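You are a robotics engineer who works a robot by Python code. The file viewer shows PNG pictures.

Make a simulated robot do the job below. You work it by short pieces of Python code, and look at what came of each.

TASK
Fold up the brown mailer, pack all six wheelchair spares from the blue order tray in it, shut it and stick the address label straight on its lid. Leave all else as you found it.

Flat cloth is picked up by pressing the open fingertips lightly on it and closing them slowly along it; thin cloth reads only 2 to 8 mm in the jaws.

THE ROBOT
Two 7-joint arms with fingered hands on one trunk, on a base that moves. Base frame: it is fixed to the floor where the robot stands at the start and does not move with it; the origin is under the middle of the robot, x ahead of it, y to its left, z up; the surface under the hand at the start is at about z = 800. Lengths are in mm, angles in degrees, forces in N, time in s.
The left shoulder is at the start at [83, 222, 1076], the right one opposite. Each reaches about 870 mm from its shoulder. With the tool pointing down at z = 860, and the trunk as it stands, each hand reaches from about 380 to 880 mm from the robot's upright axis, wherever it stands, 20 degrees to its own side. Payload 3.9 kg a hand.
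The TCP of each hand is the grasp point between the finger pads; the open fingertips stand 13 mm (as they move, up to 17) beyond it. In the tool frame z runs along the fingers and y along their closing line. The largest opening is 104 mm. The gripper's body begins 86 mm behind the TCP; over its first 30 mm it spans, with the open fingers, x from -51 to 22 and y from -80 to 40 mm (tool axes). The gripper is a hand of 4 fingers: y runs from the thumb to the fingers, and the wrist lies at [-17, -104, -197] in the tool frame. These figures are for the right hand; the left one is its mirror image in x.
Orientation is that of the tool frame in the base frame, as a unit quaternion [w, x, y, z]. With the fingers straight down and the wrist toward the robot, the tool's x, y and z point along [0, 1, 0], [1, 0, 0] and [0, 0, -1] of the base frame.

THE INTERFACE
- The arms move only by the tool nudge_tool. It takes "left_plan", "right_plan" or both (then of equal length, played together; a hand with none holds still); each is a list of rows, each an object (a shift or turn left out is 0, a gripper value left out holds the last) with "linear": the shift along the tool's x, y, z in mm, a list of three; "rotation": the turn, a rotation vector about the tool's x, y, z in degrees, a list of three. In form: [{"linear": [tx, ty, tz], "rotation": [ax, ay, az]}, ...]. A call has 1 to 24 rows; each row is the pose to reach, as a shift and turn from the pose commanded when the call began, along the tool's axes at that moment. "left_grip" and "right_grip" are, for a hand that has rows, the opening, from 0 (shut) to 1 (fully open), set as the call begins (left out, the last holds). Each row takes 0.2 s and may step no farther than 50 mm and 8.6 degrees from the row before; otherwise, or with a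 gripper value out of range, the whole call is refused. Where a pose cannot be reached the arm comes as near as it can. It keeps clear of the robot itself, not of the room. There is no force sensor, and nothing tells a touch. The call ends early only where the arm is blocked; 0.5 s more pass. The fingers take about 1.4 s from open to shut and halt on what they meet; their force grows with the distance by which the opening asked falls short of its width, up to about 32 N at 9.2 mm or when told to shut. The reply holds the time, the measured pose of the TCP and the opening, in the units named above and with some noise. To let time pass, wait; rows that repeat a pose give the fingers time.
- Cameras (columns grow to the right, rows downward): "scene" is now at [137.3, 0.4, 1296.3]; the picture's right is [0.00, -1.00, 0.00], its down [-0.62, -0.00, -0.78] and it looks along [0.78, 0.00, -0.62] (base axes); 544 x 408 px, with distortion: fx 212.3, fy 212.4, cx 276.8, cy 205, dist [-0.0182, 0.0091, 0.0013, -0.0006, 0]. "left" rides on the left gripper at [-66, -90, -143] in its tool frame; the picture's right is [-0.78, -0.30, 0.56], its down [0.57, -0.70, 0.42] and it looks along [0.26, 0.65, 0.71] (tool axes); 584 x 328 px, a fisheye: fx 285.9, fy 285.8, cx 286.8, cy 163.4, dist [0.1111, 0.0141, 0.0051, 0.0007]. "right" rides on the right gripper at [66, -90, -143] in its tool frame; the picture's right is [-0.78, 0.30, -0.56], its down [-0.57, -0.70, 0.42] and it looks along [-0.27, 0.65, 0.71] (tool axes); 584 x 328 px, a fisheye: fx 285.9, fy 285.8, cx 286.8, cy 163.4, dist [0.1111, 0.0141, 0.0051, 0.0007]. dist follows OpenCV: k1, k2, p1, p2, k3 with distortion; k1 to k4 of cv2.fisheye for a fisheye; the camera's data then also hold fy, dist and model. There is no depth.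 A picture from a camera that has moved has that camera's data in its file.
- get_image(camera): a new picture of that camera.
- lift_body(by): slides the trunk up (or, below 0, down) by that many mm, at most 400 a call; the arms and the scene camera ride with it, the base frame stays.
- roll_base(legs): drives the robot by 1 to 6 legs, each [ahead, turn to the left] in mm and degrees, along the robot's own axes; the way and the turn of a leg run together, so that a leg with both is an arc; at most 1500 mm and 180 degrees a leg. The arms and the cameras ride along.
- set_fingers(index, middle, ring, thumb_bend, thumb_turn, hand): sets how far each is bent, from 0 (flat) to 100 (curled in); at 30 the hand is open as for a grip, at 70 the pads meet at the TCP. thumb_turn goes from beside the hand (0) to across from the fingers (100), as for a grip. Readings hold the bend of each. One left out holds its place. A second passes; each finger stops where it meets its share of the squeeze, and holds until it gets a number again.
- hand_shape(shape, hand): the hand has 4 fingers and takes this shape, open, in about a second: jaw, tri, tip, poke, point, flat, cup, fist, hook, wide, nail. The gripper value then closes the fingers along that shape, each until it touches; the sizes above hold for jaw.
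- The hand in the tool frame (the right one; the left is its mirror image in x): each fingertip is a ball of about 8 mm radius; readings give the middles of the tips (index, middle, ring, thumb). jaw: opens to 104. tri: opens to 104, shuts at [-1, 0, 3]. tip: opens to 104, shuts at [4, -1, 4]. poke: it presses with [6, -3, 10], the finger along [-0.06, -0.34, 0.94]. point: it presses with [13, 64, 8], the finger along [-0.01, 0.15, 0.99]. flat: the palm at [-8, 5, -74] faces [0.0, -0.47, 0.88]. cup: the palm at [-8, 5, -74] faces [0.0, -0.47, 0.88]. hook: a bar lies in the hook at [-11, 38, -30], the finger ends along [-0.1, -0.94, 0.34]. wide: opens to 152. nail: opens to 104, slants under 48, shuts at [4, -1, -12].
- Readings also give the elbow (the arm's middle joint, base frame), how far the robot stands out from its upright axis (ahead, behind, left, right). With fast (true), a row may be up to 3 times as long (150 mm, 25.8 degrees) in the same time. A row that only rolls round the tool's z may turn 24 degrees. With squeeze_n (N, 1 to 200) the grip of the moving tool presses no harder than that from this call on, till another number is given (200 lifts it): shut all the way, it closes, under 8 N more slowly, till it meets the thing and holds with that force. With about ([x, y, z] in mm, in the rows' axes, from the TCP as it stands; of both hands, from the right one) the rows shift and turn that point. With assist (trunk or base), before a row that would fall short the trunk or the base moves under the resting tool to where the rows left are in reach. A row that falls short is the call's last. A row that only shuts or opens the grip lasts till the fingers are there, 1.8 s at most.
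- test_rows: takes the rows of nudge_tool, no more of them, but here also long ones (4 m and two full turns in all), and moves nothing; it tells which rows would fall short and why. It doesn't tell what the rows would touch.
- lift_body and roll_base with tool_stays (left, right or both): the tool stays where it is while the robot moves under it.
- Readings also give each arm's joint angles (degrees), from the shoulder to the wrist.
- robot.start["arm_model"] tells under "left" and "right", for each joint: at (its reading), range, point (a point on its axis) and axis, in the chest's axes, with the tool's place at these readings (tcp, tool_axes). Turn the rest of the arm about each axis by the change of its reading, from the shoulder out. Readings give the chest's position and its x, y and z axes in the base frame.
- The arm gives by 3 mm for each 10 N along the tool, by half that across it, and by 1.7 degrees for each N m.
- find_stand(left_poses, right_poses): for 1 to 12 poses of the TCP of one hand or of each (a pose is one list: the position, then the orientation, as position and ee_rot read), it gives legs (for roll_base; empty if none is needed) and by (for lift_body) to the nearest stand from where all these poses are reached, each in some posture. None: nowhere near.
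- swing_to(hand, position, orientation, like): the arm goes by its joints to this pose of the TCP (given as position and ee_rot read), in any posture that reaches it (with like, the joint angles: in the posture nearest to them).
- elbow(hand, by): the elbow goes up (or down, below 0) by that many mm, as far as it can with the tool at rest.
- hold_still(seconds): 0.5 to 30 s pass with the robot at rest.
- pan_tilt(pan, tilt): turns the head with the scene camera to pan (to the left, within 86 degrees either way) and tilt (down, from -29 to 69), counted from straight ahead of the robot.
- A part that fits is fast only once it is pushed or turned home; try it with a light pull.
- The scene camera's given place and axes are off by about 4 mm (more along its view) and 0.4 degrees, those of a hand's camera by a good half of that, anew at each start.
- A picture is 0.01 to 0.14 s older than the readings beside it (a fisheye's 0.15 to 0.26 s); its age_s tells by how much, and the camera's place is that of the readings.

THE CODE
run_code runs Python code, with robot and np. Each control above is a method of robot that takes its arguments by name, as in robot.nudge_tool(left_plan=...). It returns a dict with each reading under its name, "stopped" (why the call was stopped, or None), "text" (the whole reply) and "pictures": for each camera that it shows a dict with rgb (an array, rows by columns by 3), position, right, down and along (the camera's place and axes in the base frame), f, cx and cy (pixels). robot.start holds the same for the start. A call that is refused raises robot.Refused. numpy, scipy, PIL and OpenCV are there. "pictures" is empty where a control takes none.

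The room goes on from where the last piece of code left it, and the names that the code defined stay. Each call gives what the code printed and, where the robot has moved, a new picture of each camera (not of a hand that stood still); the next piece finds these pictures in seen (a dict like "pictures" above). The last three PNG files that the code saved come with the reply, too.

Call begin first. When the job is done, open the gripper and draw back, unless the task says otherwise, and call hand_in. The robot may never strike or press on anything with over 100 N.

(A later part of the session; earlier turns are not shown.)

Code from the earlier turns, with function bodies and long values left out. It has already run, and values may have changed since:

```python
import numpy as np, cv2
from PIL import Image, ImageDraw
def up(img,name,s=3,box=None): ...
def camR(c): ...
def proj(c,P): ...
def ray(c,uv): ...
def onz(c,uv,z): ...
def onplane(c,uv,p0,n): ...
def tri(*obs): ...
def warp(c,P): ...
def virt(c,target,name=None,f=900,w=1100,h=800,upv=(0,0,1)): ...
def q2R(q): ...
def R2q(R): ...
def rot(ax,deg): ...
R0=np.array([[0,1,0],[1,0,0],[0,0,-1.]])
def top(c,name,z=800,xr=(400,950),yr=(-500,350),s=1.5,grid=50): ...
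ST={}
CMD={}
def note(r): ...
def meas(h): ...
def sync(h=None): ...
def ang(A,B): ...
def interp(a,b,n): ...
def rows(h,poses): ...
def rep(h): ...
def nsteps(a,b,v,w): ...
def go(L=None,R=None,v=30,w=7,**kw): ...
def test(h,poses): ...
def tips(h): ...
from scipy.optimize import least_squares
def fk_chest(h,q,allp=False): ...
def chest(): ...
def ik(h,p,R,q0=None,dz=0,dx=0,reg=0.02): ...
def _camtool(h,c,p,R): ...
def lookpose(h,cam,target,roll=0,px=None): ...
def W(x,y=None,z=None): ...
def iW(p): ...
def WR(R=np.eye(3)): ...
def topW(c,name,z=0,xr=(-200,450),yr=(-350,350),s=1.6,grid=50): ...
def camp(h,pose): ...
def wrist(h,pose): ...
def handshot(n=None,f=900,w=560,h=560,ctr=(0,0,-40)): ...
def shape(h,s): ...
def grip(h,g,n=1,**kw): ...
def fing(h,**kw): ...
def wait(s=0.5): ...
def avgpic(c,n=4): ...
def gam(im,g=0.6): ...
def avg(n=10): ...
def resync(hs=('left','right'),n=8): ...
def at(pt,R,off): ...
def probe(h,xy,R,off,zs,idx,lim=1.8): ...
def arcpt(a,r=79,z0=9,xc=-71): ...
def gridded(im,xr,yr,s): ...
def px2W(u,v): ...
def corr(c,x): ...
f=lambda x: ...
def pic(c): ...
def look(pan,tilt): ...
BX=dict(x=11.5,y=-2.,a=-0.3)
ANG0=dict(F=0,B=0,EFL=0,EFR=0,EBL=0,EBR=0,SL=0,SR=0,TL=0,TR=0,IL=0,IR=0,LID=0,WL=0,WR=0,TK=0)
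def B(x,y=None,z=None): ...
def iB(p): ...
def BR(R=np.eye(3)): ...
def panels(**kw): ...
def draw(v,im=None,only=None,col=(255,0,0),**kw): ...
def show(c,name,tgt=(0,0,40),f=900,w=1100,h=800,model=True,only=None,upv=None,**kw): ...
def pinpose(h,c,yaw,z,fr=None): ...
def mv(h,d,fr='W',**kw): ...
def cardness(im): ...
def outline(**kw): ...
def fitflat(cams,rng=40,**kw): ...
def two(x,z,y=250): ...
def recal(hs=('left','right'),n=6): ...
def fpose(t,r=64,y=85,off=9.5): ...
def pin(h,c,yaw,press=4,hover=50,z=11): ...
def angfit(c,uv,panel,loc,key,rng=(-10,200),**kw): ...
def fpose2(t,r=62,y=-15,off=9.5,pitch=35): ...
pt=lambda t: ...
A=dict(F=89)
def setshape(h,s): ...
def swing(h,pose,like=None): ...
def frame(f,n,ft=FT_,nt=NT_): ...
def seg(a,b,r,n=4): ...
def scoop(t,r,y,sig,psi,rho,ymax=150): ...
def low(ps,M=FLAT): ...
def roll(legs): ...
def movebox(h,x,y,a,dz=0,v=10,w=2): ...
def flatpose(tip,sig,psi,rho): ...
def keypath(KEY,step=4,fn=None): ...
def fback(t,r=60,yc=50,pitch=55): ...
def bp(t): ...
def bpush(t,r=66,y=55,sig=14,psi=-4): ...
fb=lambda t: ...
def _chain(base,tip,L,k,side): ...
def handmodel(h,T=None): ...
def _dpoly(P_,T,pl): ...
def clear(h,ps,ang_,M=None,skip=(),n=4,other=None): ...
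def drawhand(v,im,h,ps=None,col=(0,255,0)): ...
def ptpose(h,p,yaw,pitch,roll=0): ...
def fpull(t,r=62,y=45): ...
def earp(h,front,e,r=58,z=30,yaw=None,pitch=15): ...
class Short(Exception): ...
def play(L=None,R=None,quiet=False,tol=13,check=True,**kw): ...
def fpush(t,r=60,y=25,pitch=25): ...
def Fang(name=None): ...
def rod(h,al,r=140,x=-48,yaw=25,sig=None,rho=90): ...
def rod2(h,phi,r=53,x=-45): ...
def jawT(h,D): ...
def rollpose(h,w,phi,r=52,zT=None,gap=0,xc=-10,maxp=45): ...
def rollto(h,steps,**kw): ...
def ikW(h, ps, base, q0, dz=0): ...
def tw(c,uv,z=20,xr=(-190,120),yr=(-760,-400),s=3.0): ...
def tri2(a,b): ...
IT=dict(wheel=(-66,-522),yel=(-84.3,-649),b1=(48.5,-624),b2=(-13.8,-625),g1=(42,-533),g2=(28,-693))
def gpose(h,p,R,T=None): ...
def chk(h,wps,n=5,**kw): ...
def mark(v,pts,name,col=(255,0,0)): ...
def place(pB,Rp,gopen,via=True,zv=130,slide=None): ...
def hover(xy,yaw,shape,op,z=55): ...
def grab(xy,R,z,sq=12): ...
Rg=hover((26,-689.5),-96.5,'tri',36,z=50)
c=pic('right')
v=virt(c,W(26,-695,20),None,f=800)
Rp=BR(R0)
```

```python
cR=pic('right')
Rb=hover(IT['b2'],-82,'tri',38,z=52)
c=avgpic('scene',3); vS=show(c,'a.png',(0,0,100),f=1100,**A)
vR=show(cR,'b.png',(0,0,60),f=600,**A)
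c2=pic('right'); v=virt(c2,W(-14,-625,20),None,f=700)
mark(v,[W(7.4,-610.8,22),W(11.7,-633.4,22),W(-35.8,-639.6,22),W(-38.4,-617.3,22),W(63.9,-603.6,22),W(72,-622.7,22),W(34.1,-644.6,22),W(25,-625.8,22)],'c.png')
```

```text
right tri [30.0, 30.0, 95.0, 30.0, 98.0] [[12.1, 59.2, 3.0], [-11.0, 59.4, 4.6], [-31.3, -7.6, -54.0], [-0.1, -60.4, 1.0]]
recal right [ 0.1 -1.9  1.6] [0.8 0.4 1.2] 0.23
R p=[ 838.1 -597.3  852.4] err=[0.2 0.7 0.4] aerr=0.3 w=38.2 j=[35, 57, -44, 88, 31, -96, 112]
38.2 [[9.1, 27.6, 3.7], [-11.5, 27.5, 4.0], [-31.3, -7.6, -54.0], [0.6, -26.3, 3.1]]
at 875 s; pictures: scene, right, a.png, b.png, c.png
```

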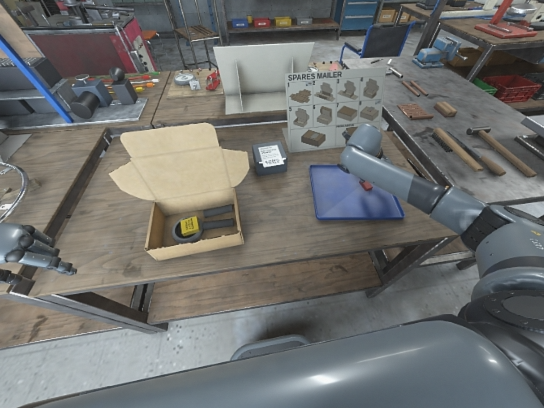

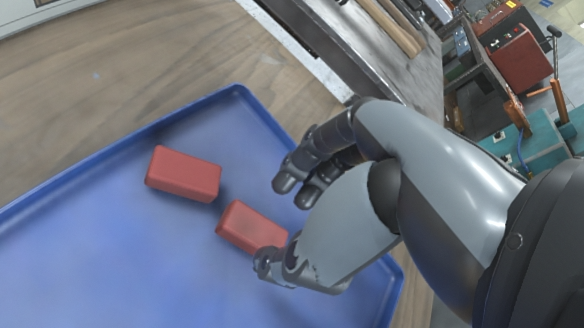

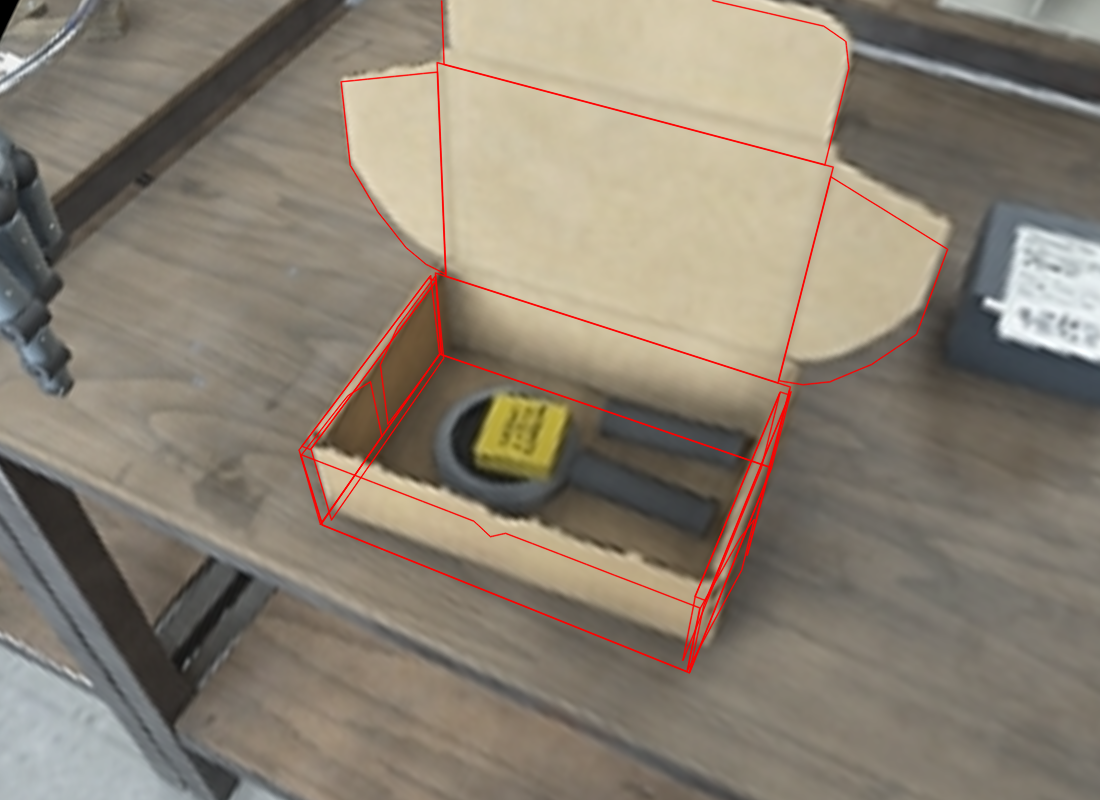

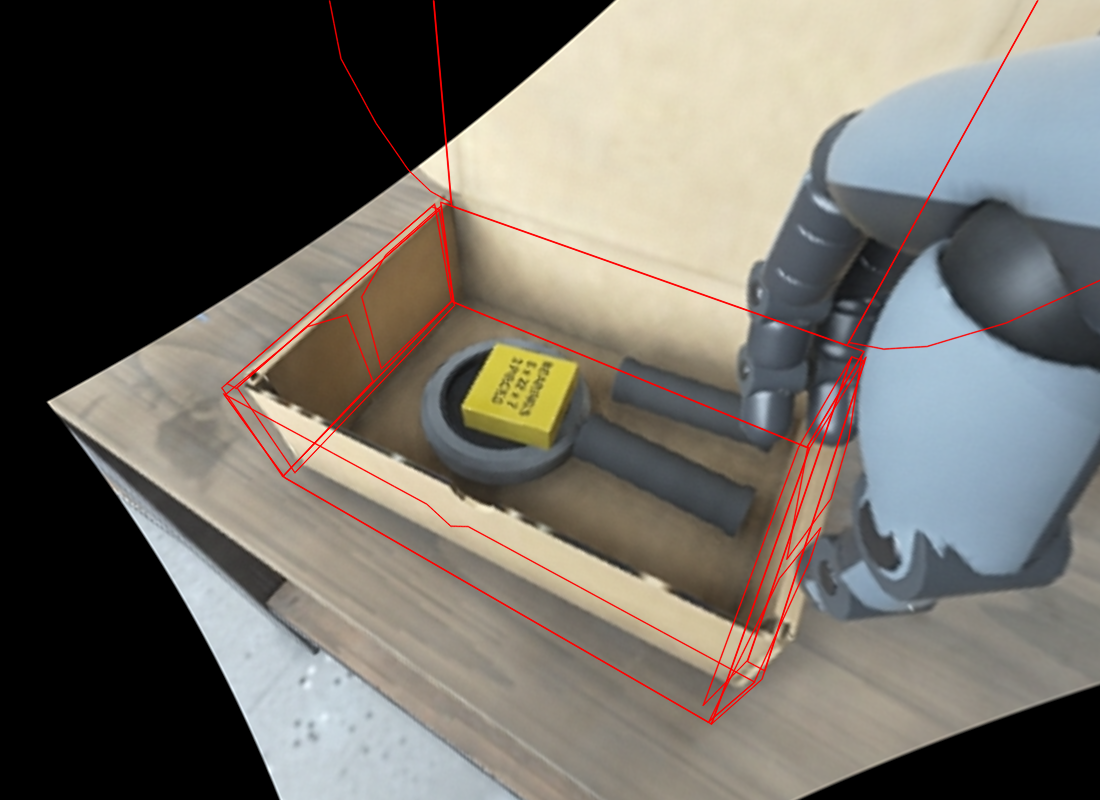

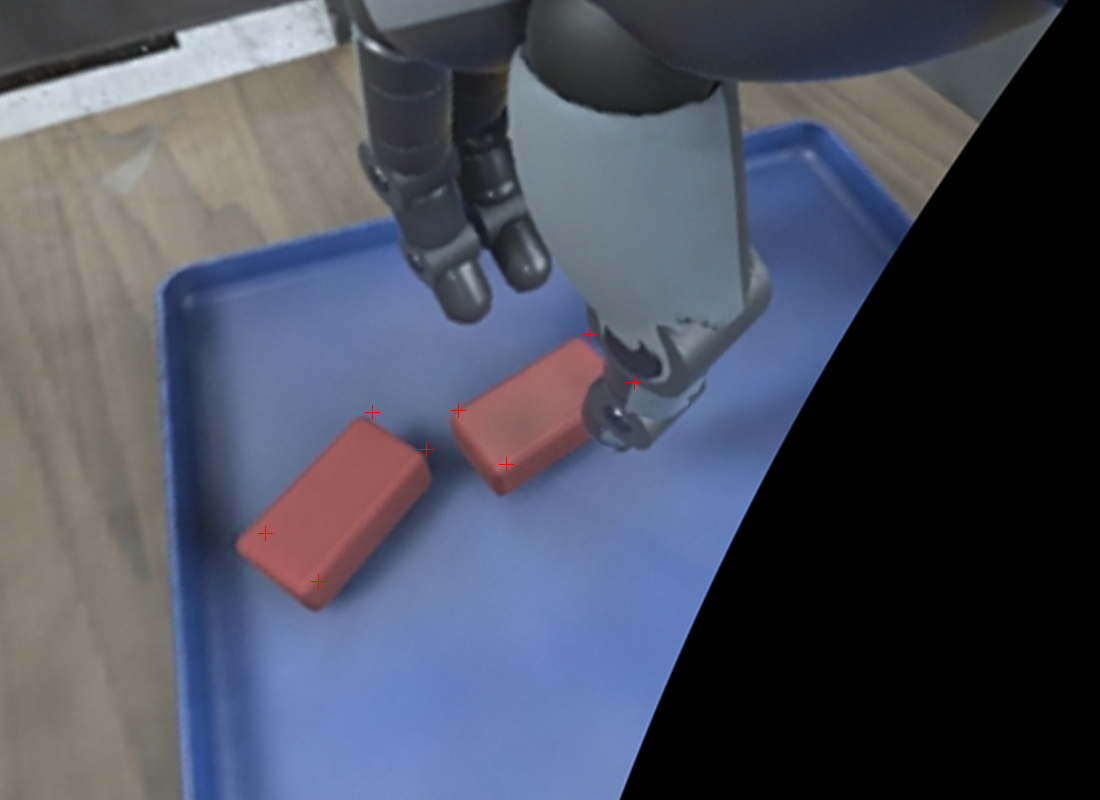

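```python
def ppt(n,loc,AA):
    if n is None: return np.array(loc,float)
    T=panels(**AA)[n][0]; return T[0]+T[1]@np.array([loc[0],loc[1],0.])
def fitpts(obs,free=(),box=True,apply=True):
    s0=dict(BX); A0=dict(ANG0); A0.update(A)
    def f(x):
        if box: BX.update(x=x[0],y=x[1],a=x[2])
        AA=dict(A0); AA.update({k:v for k,v in zip(free,x[3:])}); r=[]
        for c,uv,n,loc in obs:
            P=B(ppt(n,loc,AA))-c['position']; d=ray(c,uv)[0]; r+=list(np.cross(P,d))
        return np.r_[r,0.001*(x-x0)]
    x0=np.array([s0['x'],s0['y'],s0['a']]+[A0[k] for k in free],float)
    s=least_squares(f,x0); r=f(s.x)[:3*len(obs)].reshape(-1,3)
    print('fit',s.x,'res',np.linalg.norm(r,axis=1))
    if apply: A.update({k:float(v) for k,v in zip(free,s.x[3:])})
    else: BX.update(s0)
fitpts([(vR,(738,690),None,(-83,-126,1)),(vR,(297,467),None,(-83,126,1)),(vR,(246,392),None,(-83,126,79)),(vR,(778,648),None,(-83,-126,79)),(vR,(463,297),None,(81,119,3)),
 (vS,(331,516),None,(-83,126,1)),(vS,(709,646),None,(-83,-126,1)),(vS,(950,220),'WR',(68,128)),(vS,(346,77),'WL',(68,-128))],free=('LID',))
vR=show(cR,'a.png',(0,0,60),f=600,**A)
for nm,uv,z in [('g2L',(583,430),16),('g2R',(747,512),16),('g1L',(622,378),16)]: print(nm,iB(onz(virt(cR,W(-112.5,-22,60),None,f=600),uv,800+z)))
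grab((-11,-625),Rb,16,sq=12)
```

```text
fit [-99.  -23.1   3.4  -3. ] res [2.3 3.  3.5 4.4 0.4 2.7 3.5 0.4 2.3]
g2L [ 6.3 -9.  16. ]
g2R [  -2.  -105.9   16. ]
g1L [ 51.9 -13.8  16. ]
[   1.9 -652.3   13.   -18.5 -655.1   12.7  -43.3 -623.2   70.6  -14.3 -600.2   13.6]
21.2 [   0.5 -639.7   11.2  -18.8 -641.5   11.8  -41.2 -621.5   72.6  -12.7 -602.9   12.5]
20.8 [[8.2, 17.2, 4.7], [-11.1, 16.2, 4.0], [-30.4, -4.9, -63.6], [0.5, -21.2, 3.4]]
at 880 s; pictures: scene, right, a.png, b.png
```

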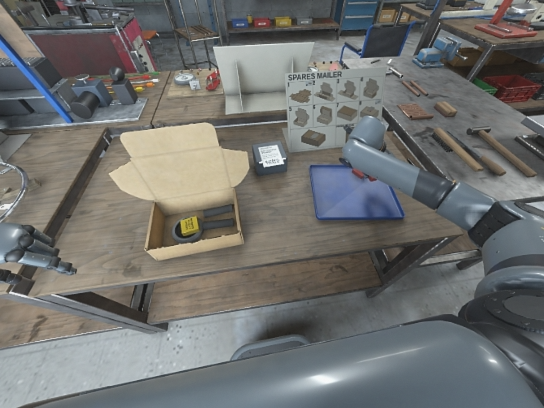

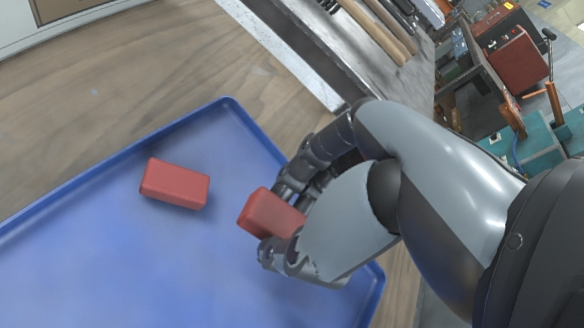

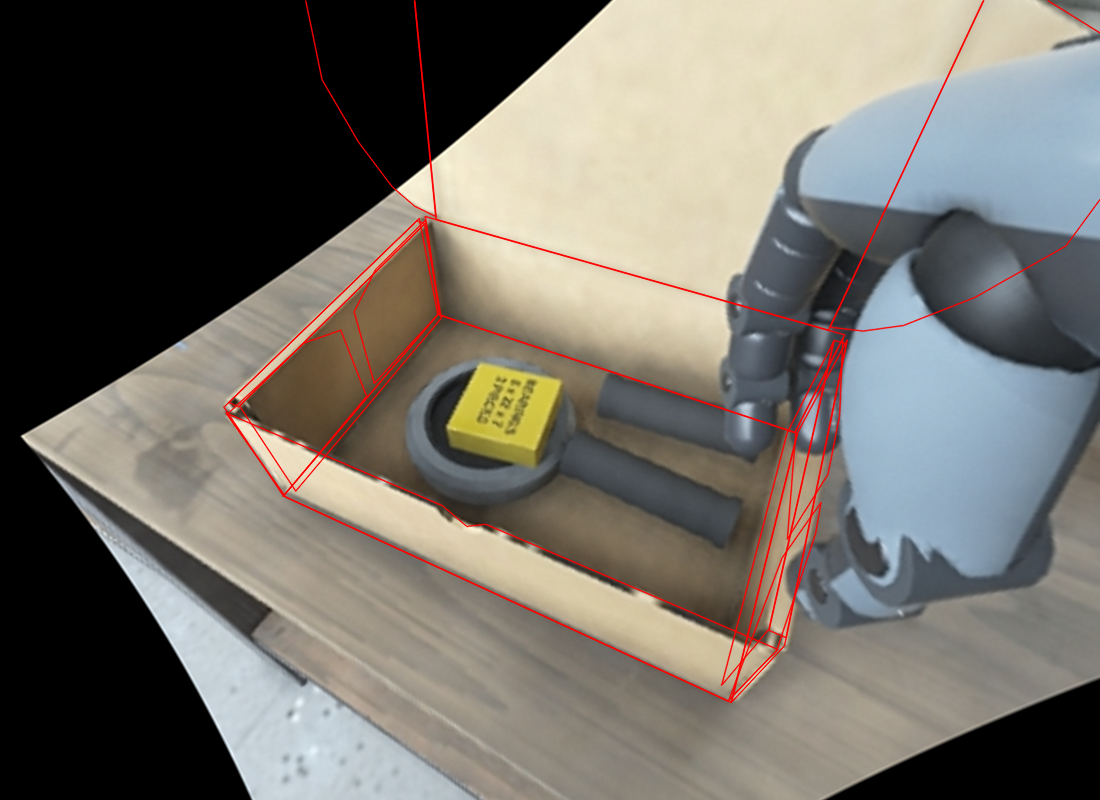

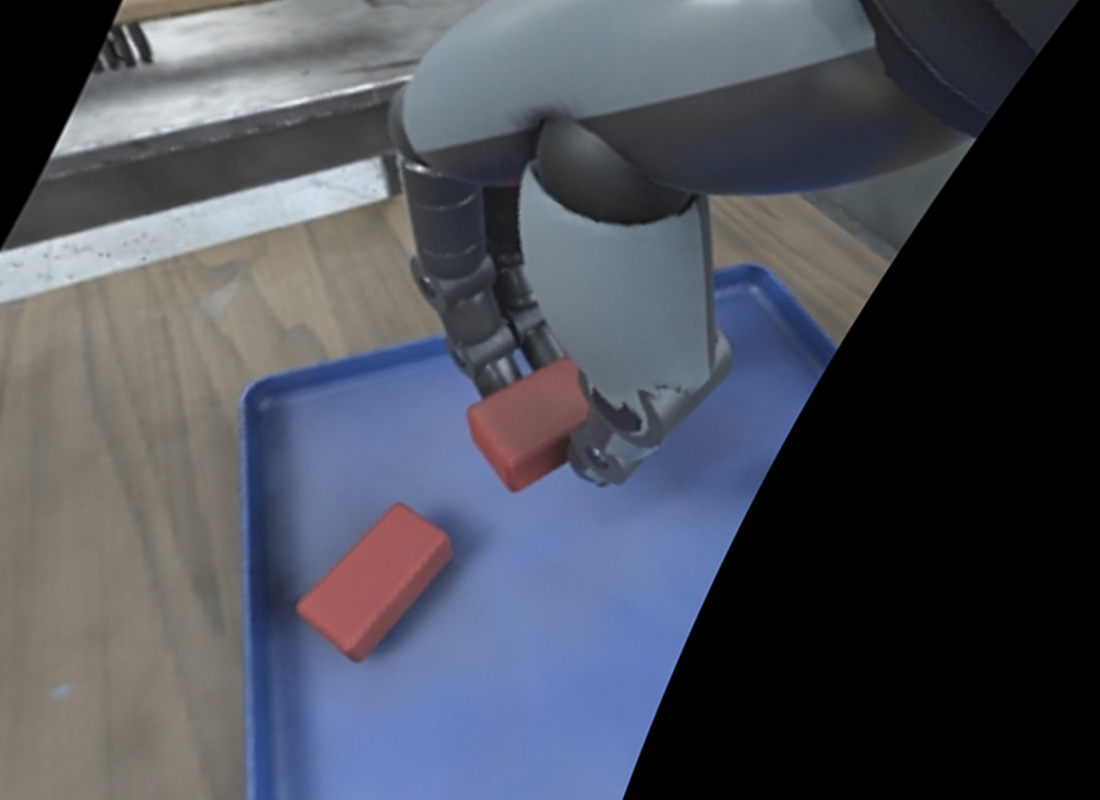

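```python
Rp=BR(rot('z',90)@R0)
T=np.array(ST['right_fingertips']); To=T.copy(); To[:2,1]+=6; To[3,1]-=4
for p in [(-38,-26,17),(-38,-64,17),(-38,-68,17)]:
    print(p,clear('right',(B(p),Rp),A,M=handmodel('right',To),n=5),ik('right',B(p),Rp,q0=[45,10,-60,80,50,-55,-20]))
```

```text
(-38, -26, 17) [(1, 'base', 'idxT'), (4, 'table', 'idxT'), (22, 'F', 'thP'), (39, 'IR', 'thP'), (41, 'TR', 'thP')] (array([ 43.9,  16.8, -56.7,  91.6,  62.7, -64.8, -28.1]), 0.0033240034974089286)
(-38, -64, 17) [(1, 'IR', 'thP'), (1, 'base', 'idxT'), (4, 'TR', 'thP'), (4, 'table', 'idxT'), (7, 'SR', 'thP')] (array([ 41.4,  22.3, -54.8,  96.3,  64.7, -65.7, -30.2]), 0.004184071981861387)
(-38, -68, 17) [(-3, 'IR', 'thP'), (0, 'TR', 'thP'), (1, 'base', 'idxT'), (3, 'SR', 'thP'), (4, 'table', 'idxT')] (array([ 41.1,  22.9, -54.6,  96.8,  65. , -65.8, -30.4]), 0.0042874261767300624)
at 880 s; pictures: none, as the robot has not moved
```

```python
def place2(pB,Rp,gopen,zv=130):
    p0=np.array(pB,float); hov=p0.copy(); hov[2]=zv; Rm=BR(rot('z',25)@R0)
    wps=[(W(-70,-520,zv),WR(rot('z',-20)@R0)),(B(-50,-250,zv),BR(rot('z',40)@R0)),(B(hov),Rp),(B(p0+[0,0,45]),Rp)]
    m=chk('right',wps); print('clear',m); assert m[0]>2
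    go(R=wps,v=35,quiet=True); recal(('right',),n=4)
    go(R=(B(p0),Rp),v=7,quiet=True)
    print('at',iB(meas('right')[0]),iB(tips('right'))[:,2],ST['right_grip_width'])
    grip('right',gopen,n=3); wait(0.5); print('open',ST['right_grip_width'])
    go(R=(B(p0+[0,0,28]),Rp),v=8,quiet=True)
    go(R=[(B(p0[0],p0[1],zv-10),Rp),(B(-50,-110,zv+20),Rm)],v=25,quiet=True); wait(0.5)
    c=pic('right'); show(c,'a.png',(0,0,30),f=600,model=False)
place2((-40,-27,17.5),Rp,30/104)
Rb=hover((52,-624),-60,'tri',38,z=52)
c2=pic('right'); v=virt(c2,W(52,-624,20),None,f=700)
mark(v,[W(52,-624,21)+WR(rot('z',30))@[a,b,0] for a in(-24,24) for b in (-11,11)],'c.png')
```

```text
clear (25, 'F', 'idxM')
recal right [-1.7  0.1 -2.5] [0.7 0.4 0.5] 0.47
at [-41.  -28.4  22.4] [17.8 20.2 86.5 18.8] 20.8
open 28.7
right tri [33.0, 30.0, 95.0, 30.0, 98.0] [[12.4, 54.6, 4.3], [-11.0, 60.1, 3.6], [-29.6, -7.7, -54.2], [0.0, -60.7, 1.3]]
recal right [-0.4 -1.8 -0.4] [0.6 0.3 0.5] 0.24
R p=[ 901.7 -582.2  851.7] err=[-0.2  0.4 -0.3] aerr=0.3 w=36.8 j=[40, 54, -46, 77, 29, -79, 91]
36.8 [[9.1, 26.8, 3.9], [-10.8, 26.8, 4.0], [-29.6, -7.7, -54.2], [0.2, -28.3, 3.8]]
at 910 s; pictures: scene, right, a.png, c.png
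```

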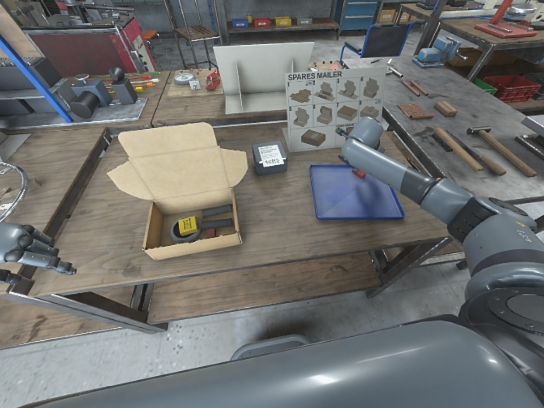

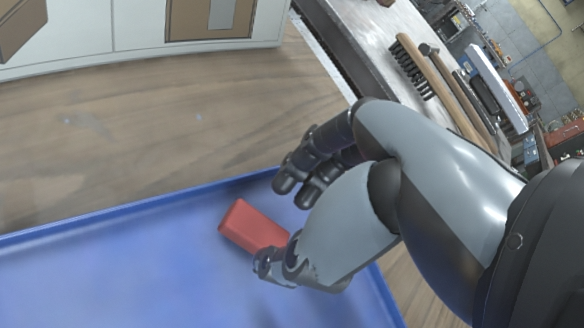

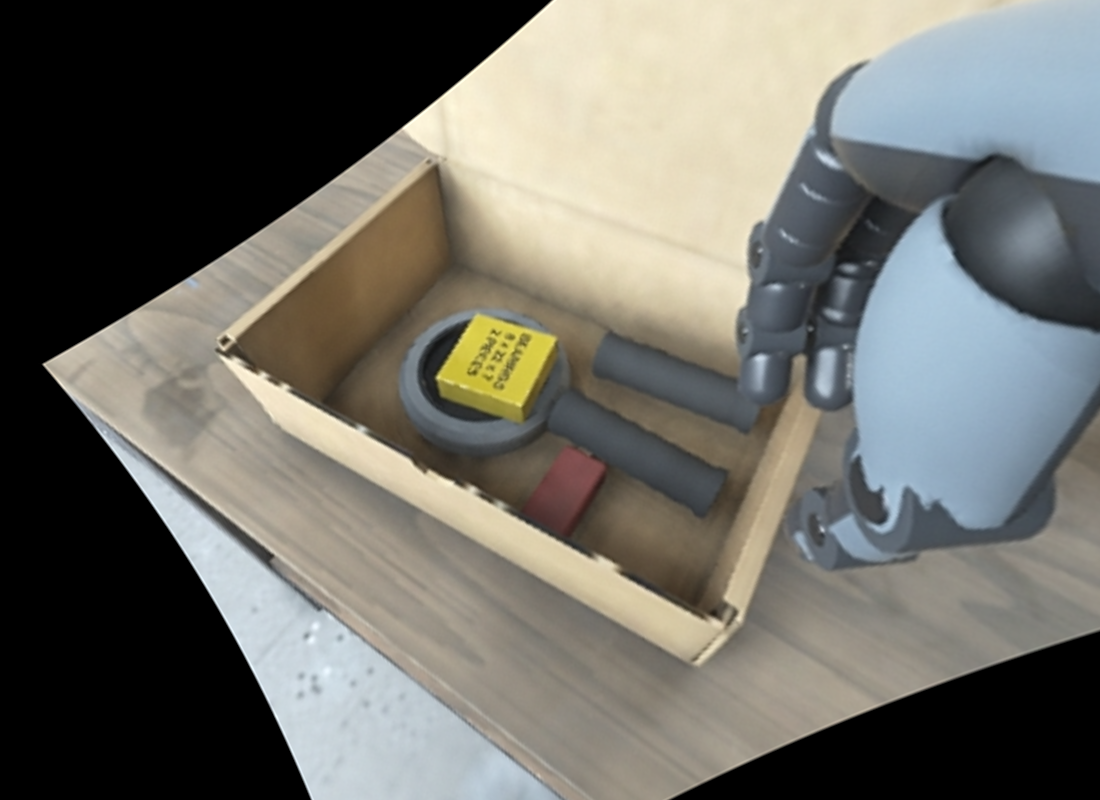

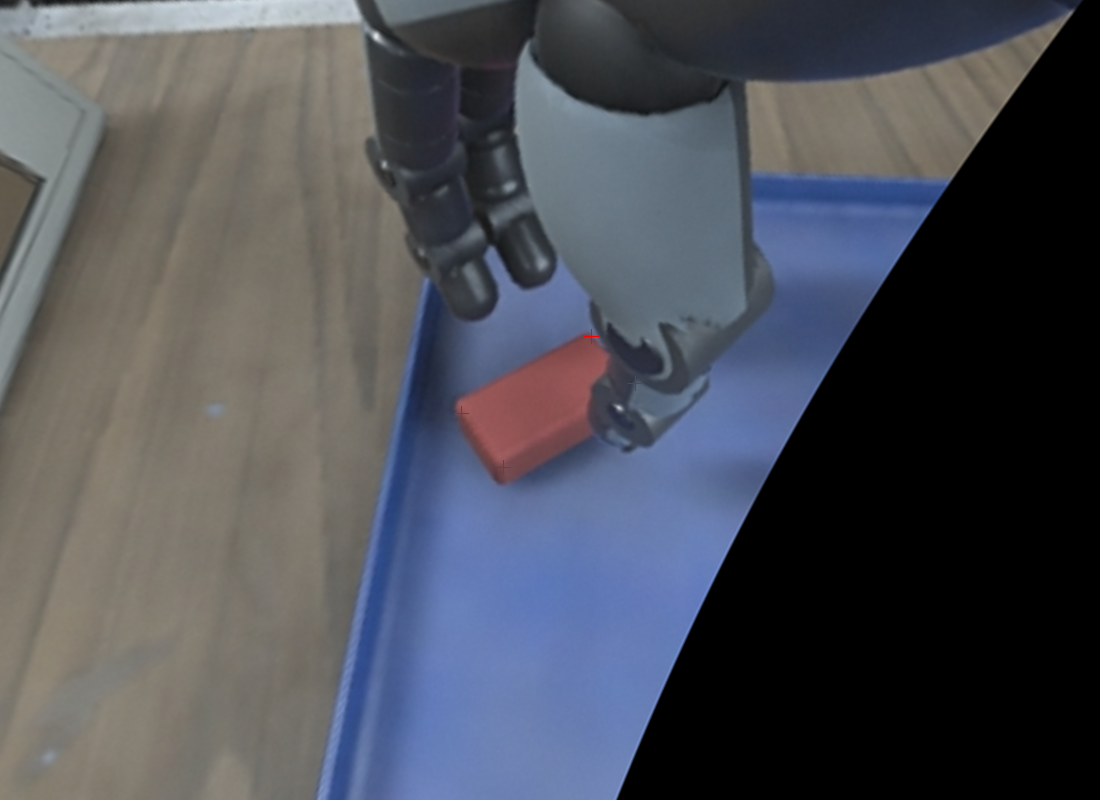

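```python
grab((49,-625.5),Rb,16,sq=12)
Rp=BR(rot('x',-8)@rot('z',90)@R0)
T=np.array(ST['right_fingertips']); To=T.copy(); To[:2,1]+=6; To[3,1]-=4
print(iB(wrist('right',(B(-40,-68,23),Rp))),clear('right',(B(-40,-68,23),Rp),A,M=handmodel('right',To),n=5))
place2((-41,-69,24),Rp,30/104)
```

```text
[  70.6 -642.9   12.2   53.4 -652.9   12.1   20.  -632.5   70.5   35.5 -600.5   13.4]
21.0 [  67.3 -635.8   12.3   49.1 -645.2   12.4   20.  -634.2   79.    40.  -608.1   13.1]
21.0 [[9.5, 18.9, 3.7], [-10.9, 17.9, 3.6], [-29.9, -3.9, -64.5], [-0.2, -18.8, 3.1]]
[ -23.  -143.6  232.6] [(4, 'base', 'idxT'), (6, 'IR', 'thP'), (6, 'TR', 'thP'), (8, 'table', 'idxT'), (12, 'SR', 'thP')]
clear (16, 'IR', 'thM')
recal right [0.1 1.  2.4] [0.8 0.8 0.4] 0.28
at [-39.  -68.   29.7] [23.5 25.2 94.4 29.8] 21.5
open 28.8
at 934 s; pictures: scene, right, b.png, a.png
```

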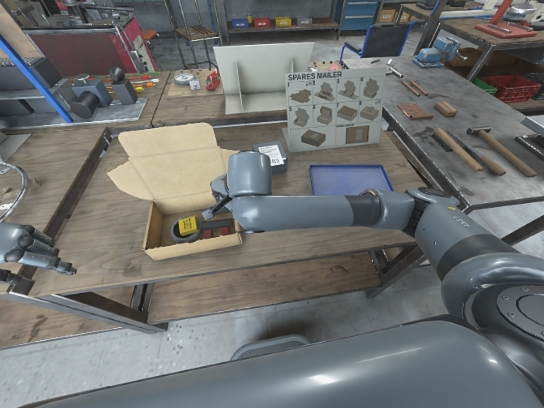

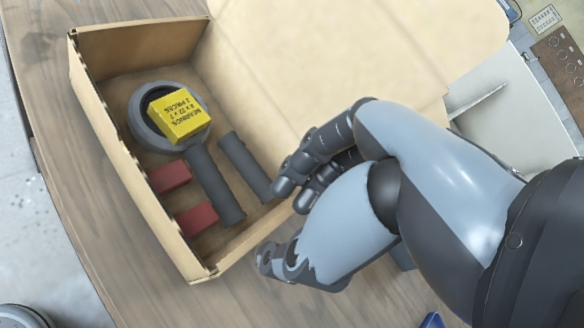

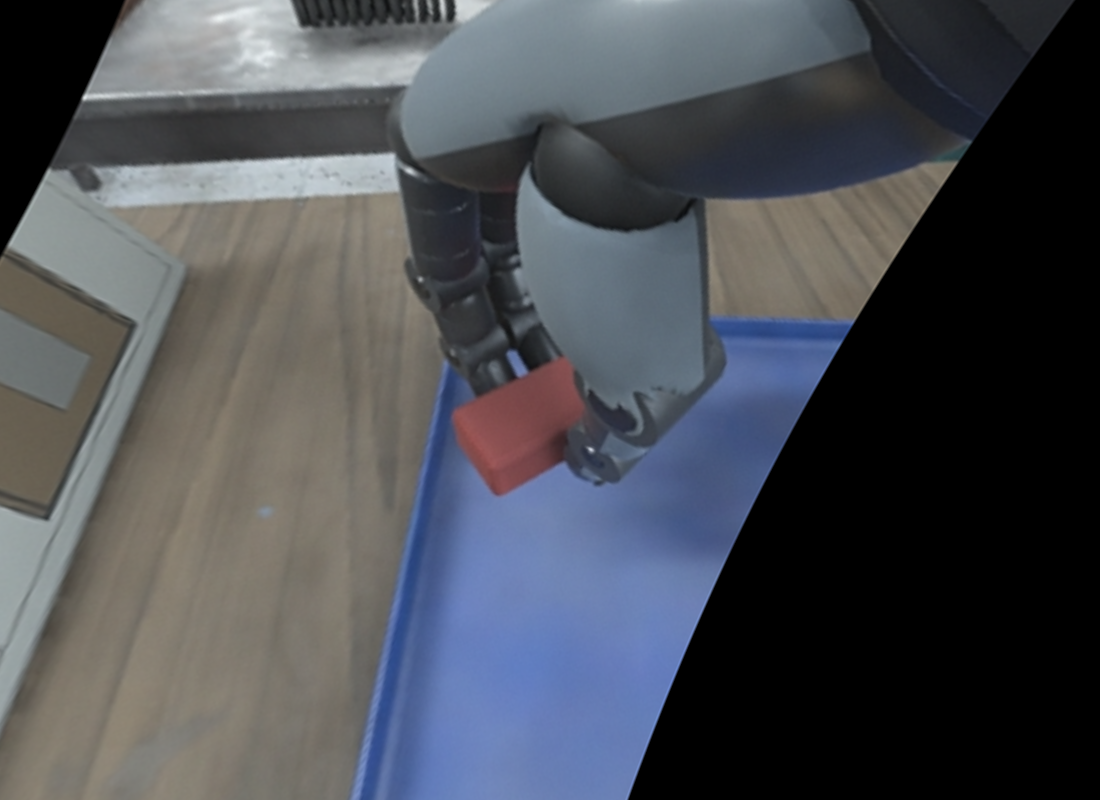

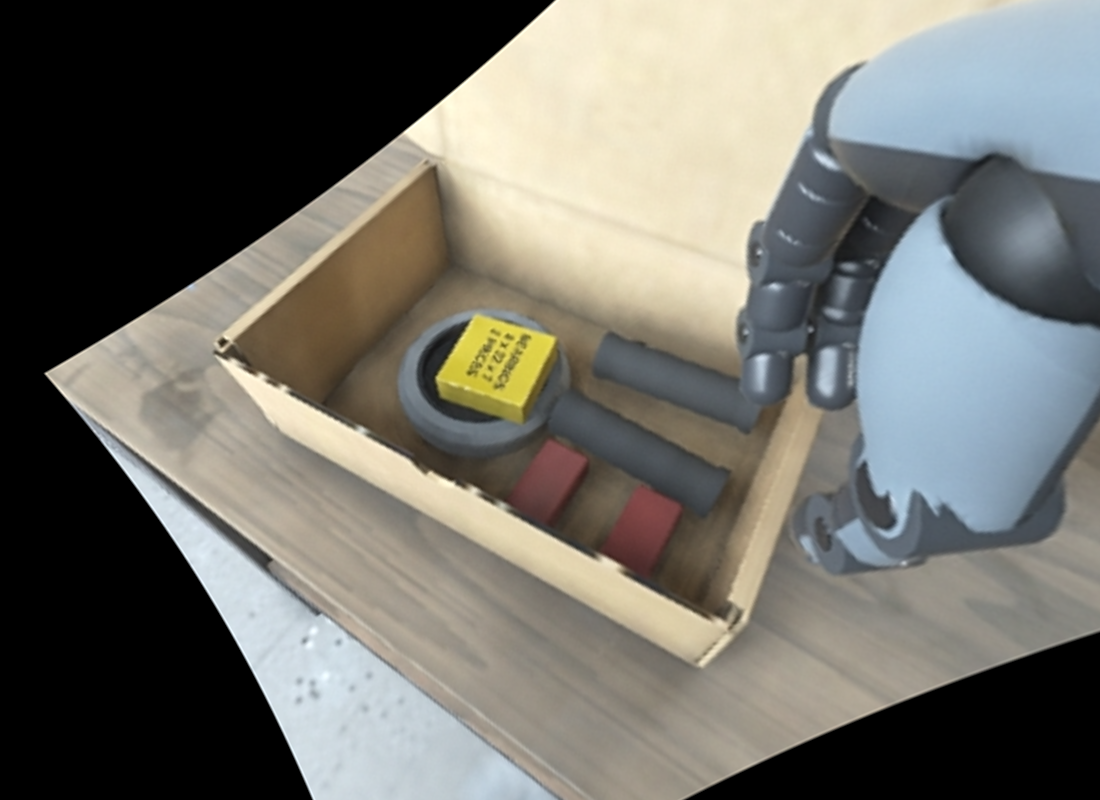

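```python
for cam in [B(-70,0,300),B(-90,-20,290)]:
  for roll_ in (0,-30,30):
    ps=lookpose('right',cam,B(-5,0,10),roll=roll_)
    print(iB(cam),roll_,iB(ps[0]),clear('right',ps,A,other=CMD['left'],n=2),ik('right',*ps))
```

```text
[-70.  -0. 300.] 0 [-30.3 -77.1 139.8] [(48, 'IR', 'midT'), (48, 'TR', 'midT')] (array([  58.2,   18.1,  -60.5,  104.3,   40.9, -105.6,   80.7]), 0.007533100071312021)
[-70.  -0. 300.] -30 [  6.8 -64.9 148.1] [(23, 'LID', 'midP'), (34, 'TK', 'palm')] (array([ 66.8,  17.6, -63.4,  95. ,  47.5, -94.9,  50.5]), 0.010076161871169206)
[-70.  -0. 300.] 30 [-68.4 -68.6 131.3] [(39, 'F', 'midT'), (40, 'IR', 'midM')] (array([  51.7,   15. ,  -60.2,  110.2,   37.3, -115. ,  112.8]), 0.012873910787583277)
[-90. -20. 290.] 0 [-36.7 -85.6 128.7] [(36, 'IR', 'midT'), (36, 'TR', 'midT')] (array([  53.5,   22.3,  -61.8,  111. ,   35.2, -100.9,   81.4]), 0.00580089973738095)
[-90. -20. 290.] -30 [ -0.6 -73.3 140.5] [(32, 'LID', 'midP'), (48, 'TK', 'palm')] (array([ 62.9,  22.5, -64.6, 103. ,  42.6, -90.7,  52.6]), 0.007092693803221138)
[-90. -20. 290.] 30 [-74.3 -77.4 117.9] [(25, 'F', 'midT'), (25, 'IR', 'midT')] (array([  42.5,   15.6,  -59.4,  115. ,   25.4, -112.1,  107.8]), 0.008988920346647276)
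at 934 s; pictures: none, as the robot has not moved
```

```python
ps=lookpose('right',B(-70,-20,300),B(-5,-10,10),roll=-15)
go(R=ps,v=20); wait(0.6); cT=avgpic('right',3)
def topB(c,name,z,xr=(-110,110),yr=(-150,150),s=3.5,grid=20):
    xs=np.arange(xr[1],xr[0],-1/s); ys=np.arange(yr[1],yr[0],-1/s); Y,X=np.meshgrid(ys,xs)
    im=warp(c,B(np.stack([X,Y,np.full_like(X,z)],-1).reshape(-1,3)).reshape(X.shape+(3,))).copy()
    if grid:
        for x in range(int(np.ceil(xr[0]/grid)*grid),xr[1],grid):
            r=int((xr[1]-x)*s); cv2.putText(im,str(x),(2,r+4),0,0.4,(255,0,0),1)
            for y in range(int(np.ceil(yr[0]/grid)*grid),yr[1],grid): cv2.drawMarker(im,(int((yr[1]-y)*s),r),(255,0,0),cv2.MARKER_CROSS,5,1)
        for y in range(int(np.ceil(yr[0]/grid)*grid),yr[1],grid): cv2.putText(im,str(y),(int((yr[1]-y)*s)-12,12),0,0.4,(255,0,0),1)
    if name: Image.fromarray(im).save(name)
    return im
topB(cT,'a.png',20); topB(cT,'b.png',81)
```

```text
R p=[ 638.5 -117.6  942.7] err=[ 0.6 -1.3  0.8] aerr=0.1 w=31.8 j=[62, 22, -62, 103, 46, -98, 65]
at 936 s; pictures: scene, right, a.png, b.png
```

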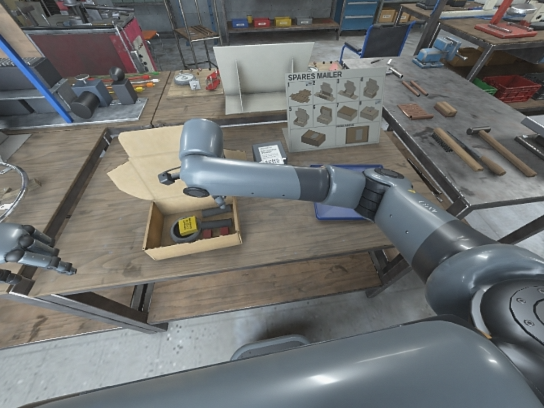

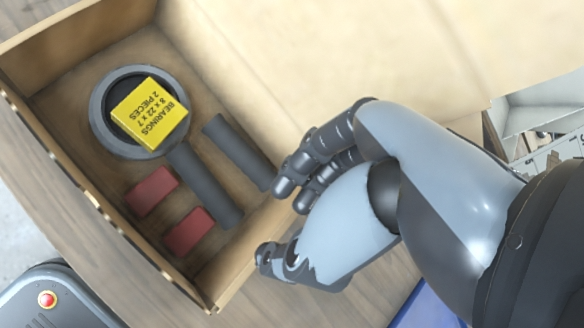

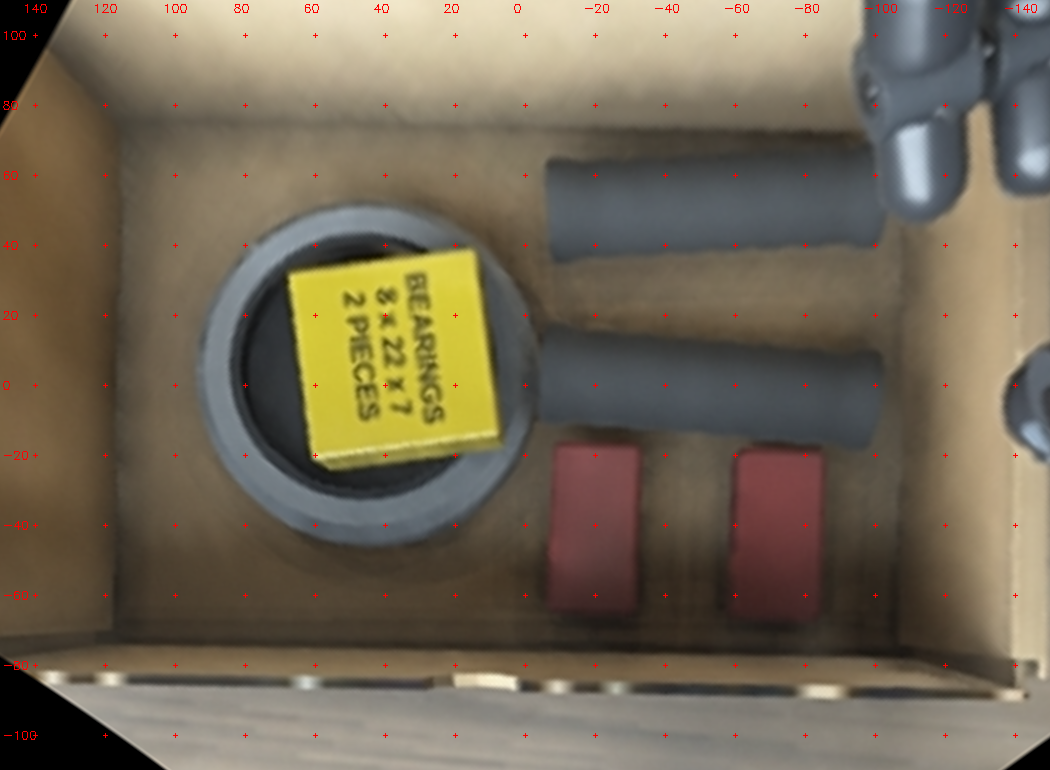

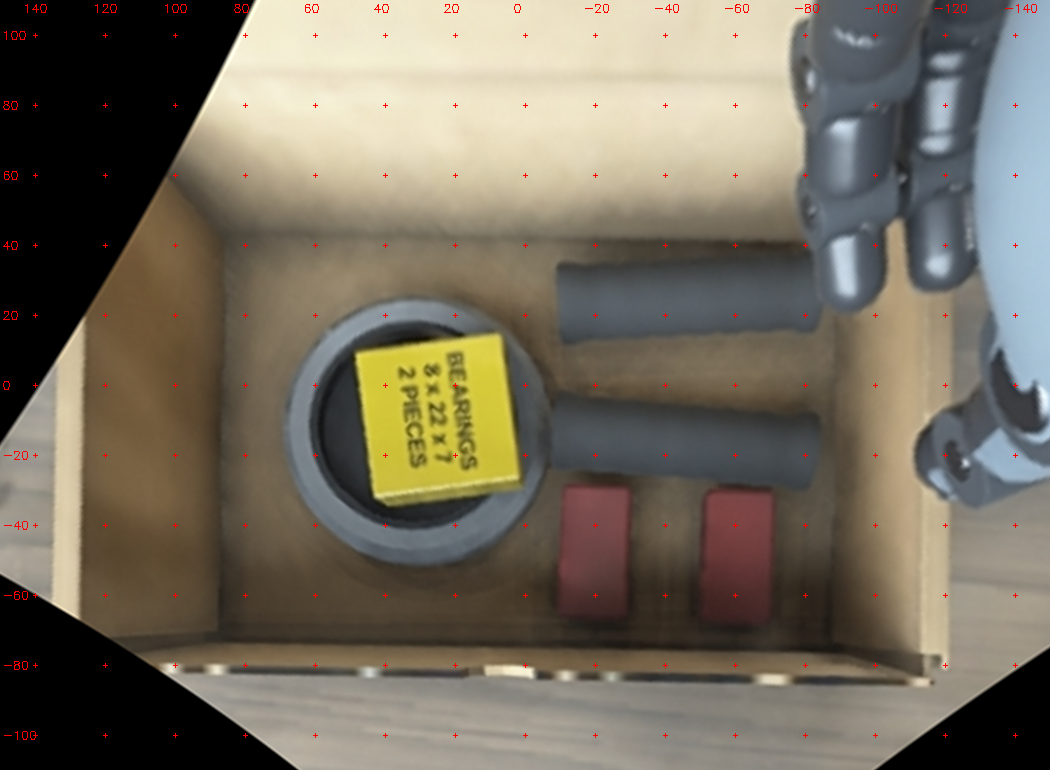

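```python
p=iW(B(4.3,7,0)); BX.update(x=p[0],y=p[1],a=BX['a']-0.95); A.update(F=86,B=87,LID=-2); print(BX)
go(R=(B(-70,-260,170),BR(rot('z',10)@R0)),v=30,quiet=True)
ps=lookpose('right',W(0,-330,230),W(130,-285,70),roll=0)
print(iW(ps[0]),chk('right',[ps]),ik('right',*ps))
go(R=ps,v=25); wait(0.6); L1=avgpic('right',3)
v1=virt(L1,W(140,-285,60),'a.png',f=900)
ps=lookpose('right',W(-10,-400,140),W(130,-285,60),roll=0)
print(iW(ps[0]),chk('right',[ps]),ik('right',*ps),iW(wrist('right',ps)))
```

```text
{'x': np.float64(-95.09147910681358), 'y': np.float64(-15.862746164886424), 'a': np.float64(2.4311714916279117)}
[ 116.2 -370.    95.5] (18, 'disp', 'idxT') (array([ 44.5,  46.5, -49.6,  85.9,  34.7, -47.3,  50.9]), 0.012348427939506005)
R p=[ 910.7 -321.3  896. ] err=[ 1.6 -0.5  0.5] aerr=0.2 w=31.8 j=[44, 46, -48, 85, 35, -48, 50]
[ 141.6 -366.7   44.6] (2, 'disp', 'idxT') (array([ 33.5,  33.6, -27.7,  68.7,  81.2, -21.4, -13. ]), 0.06313324240702549) [ -12.1 -499.2  138.1]
at 941 s; pictures: scene, right, a.png
```

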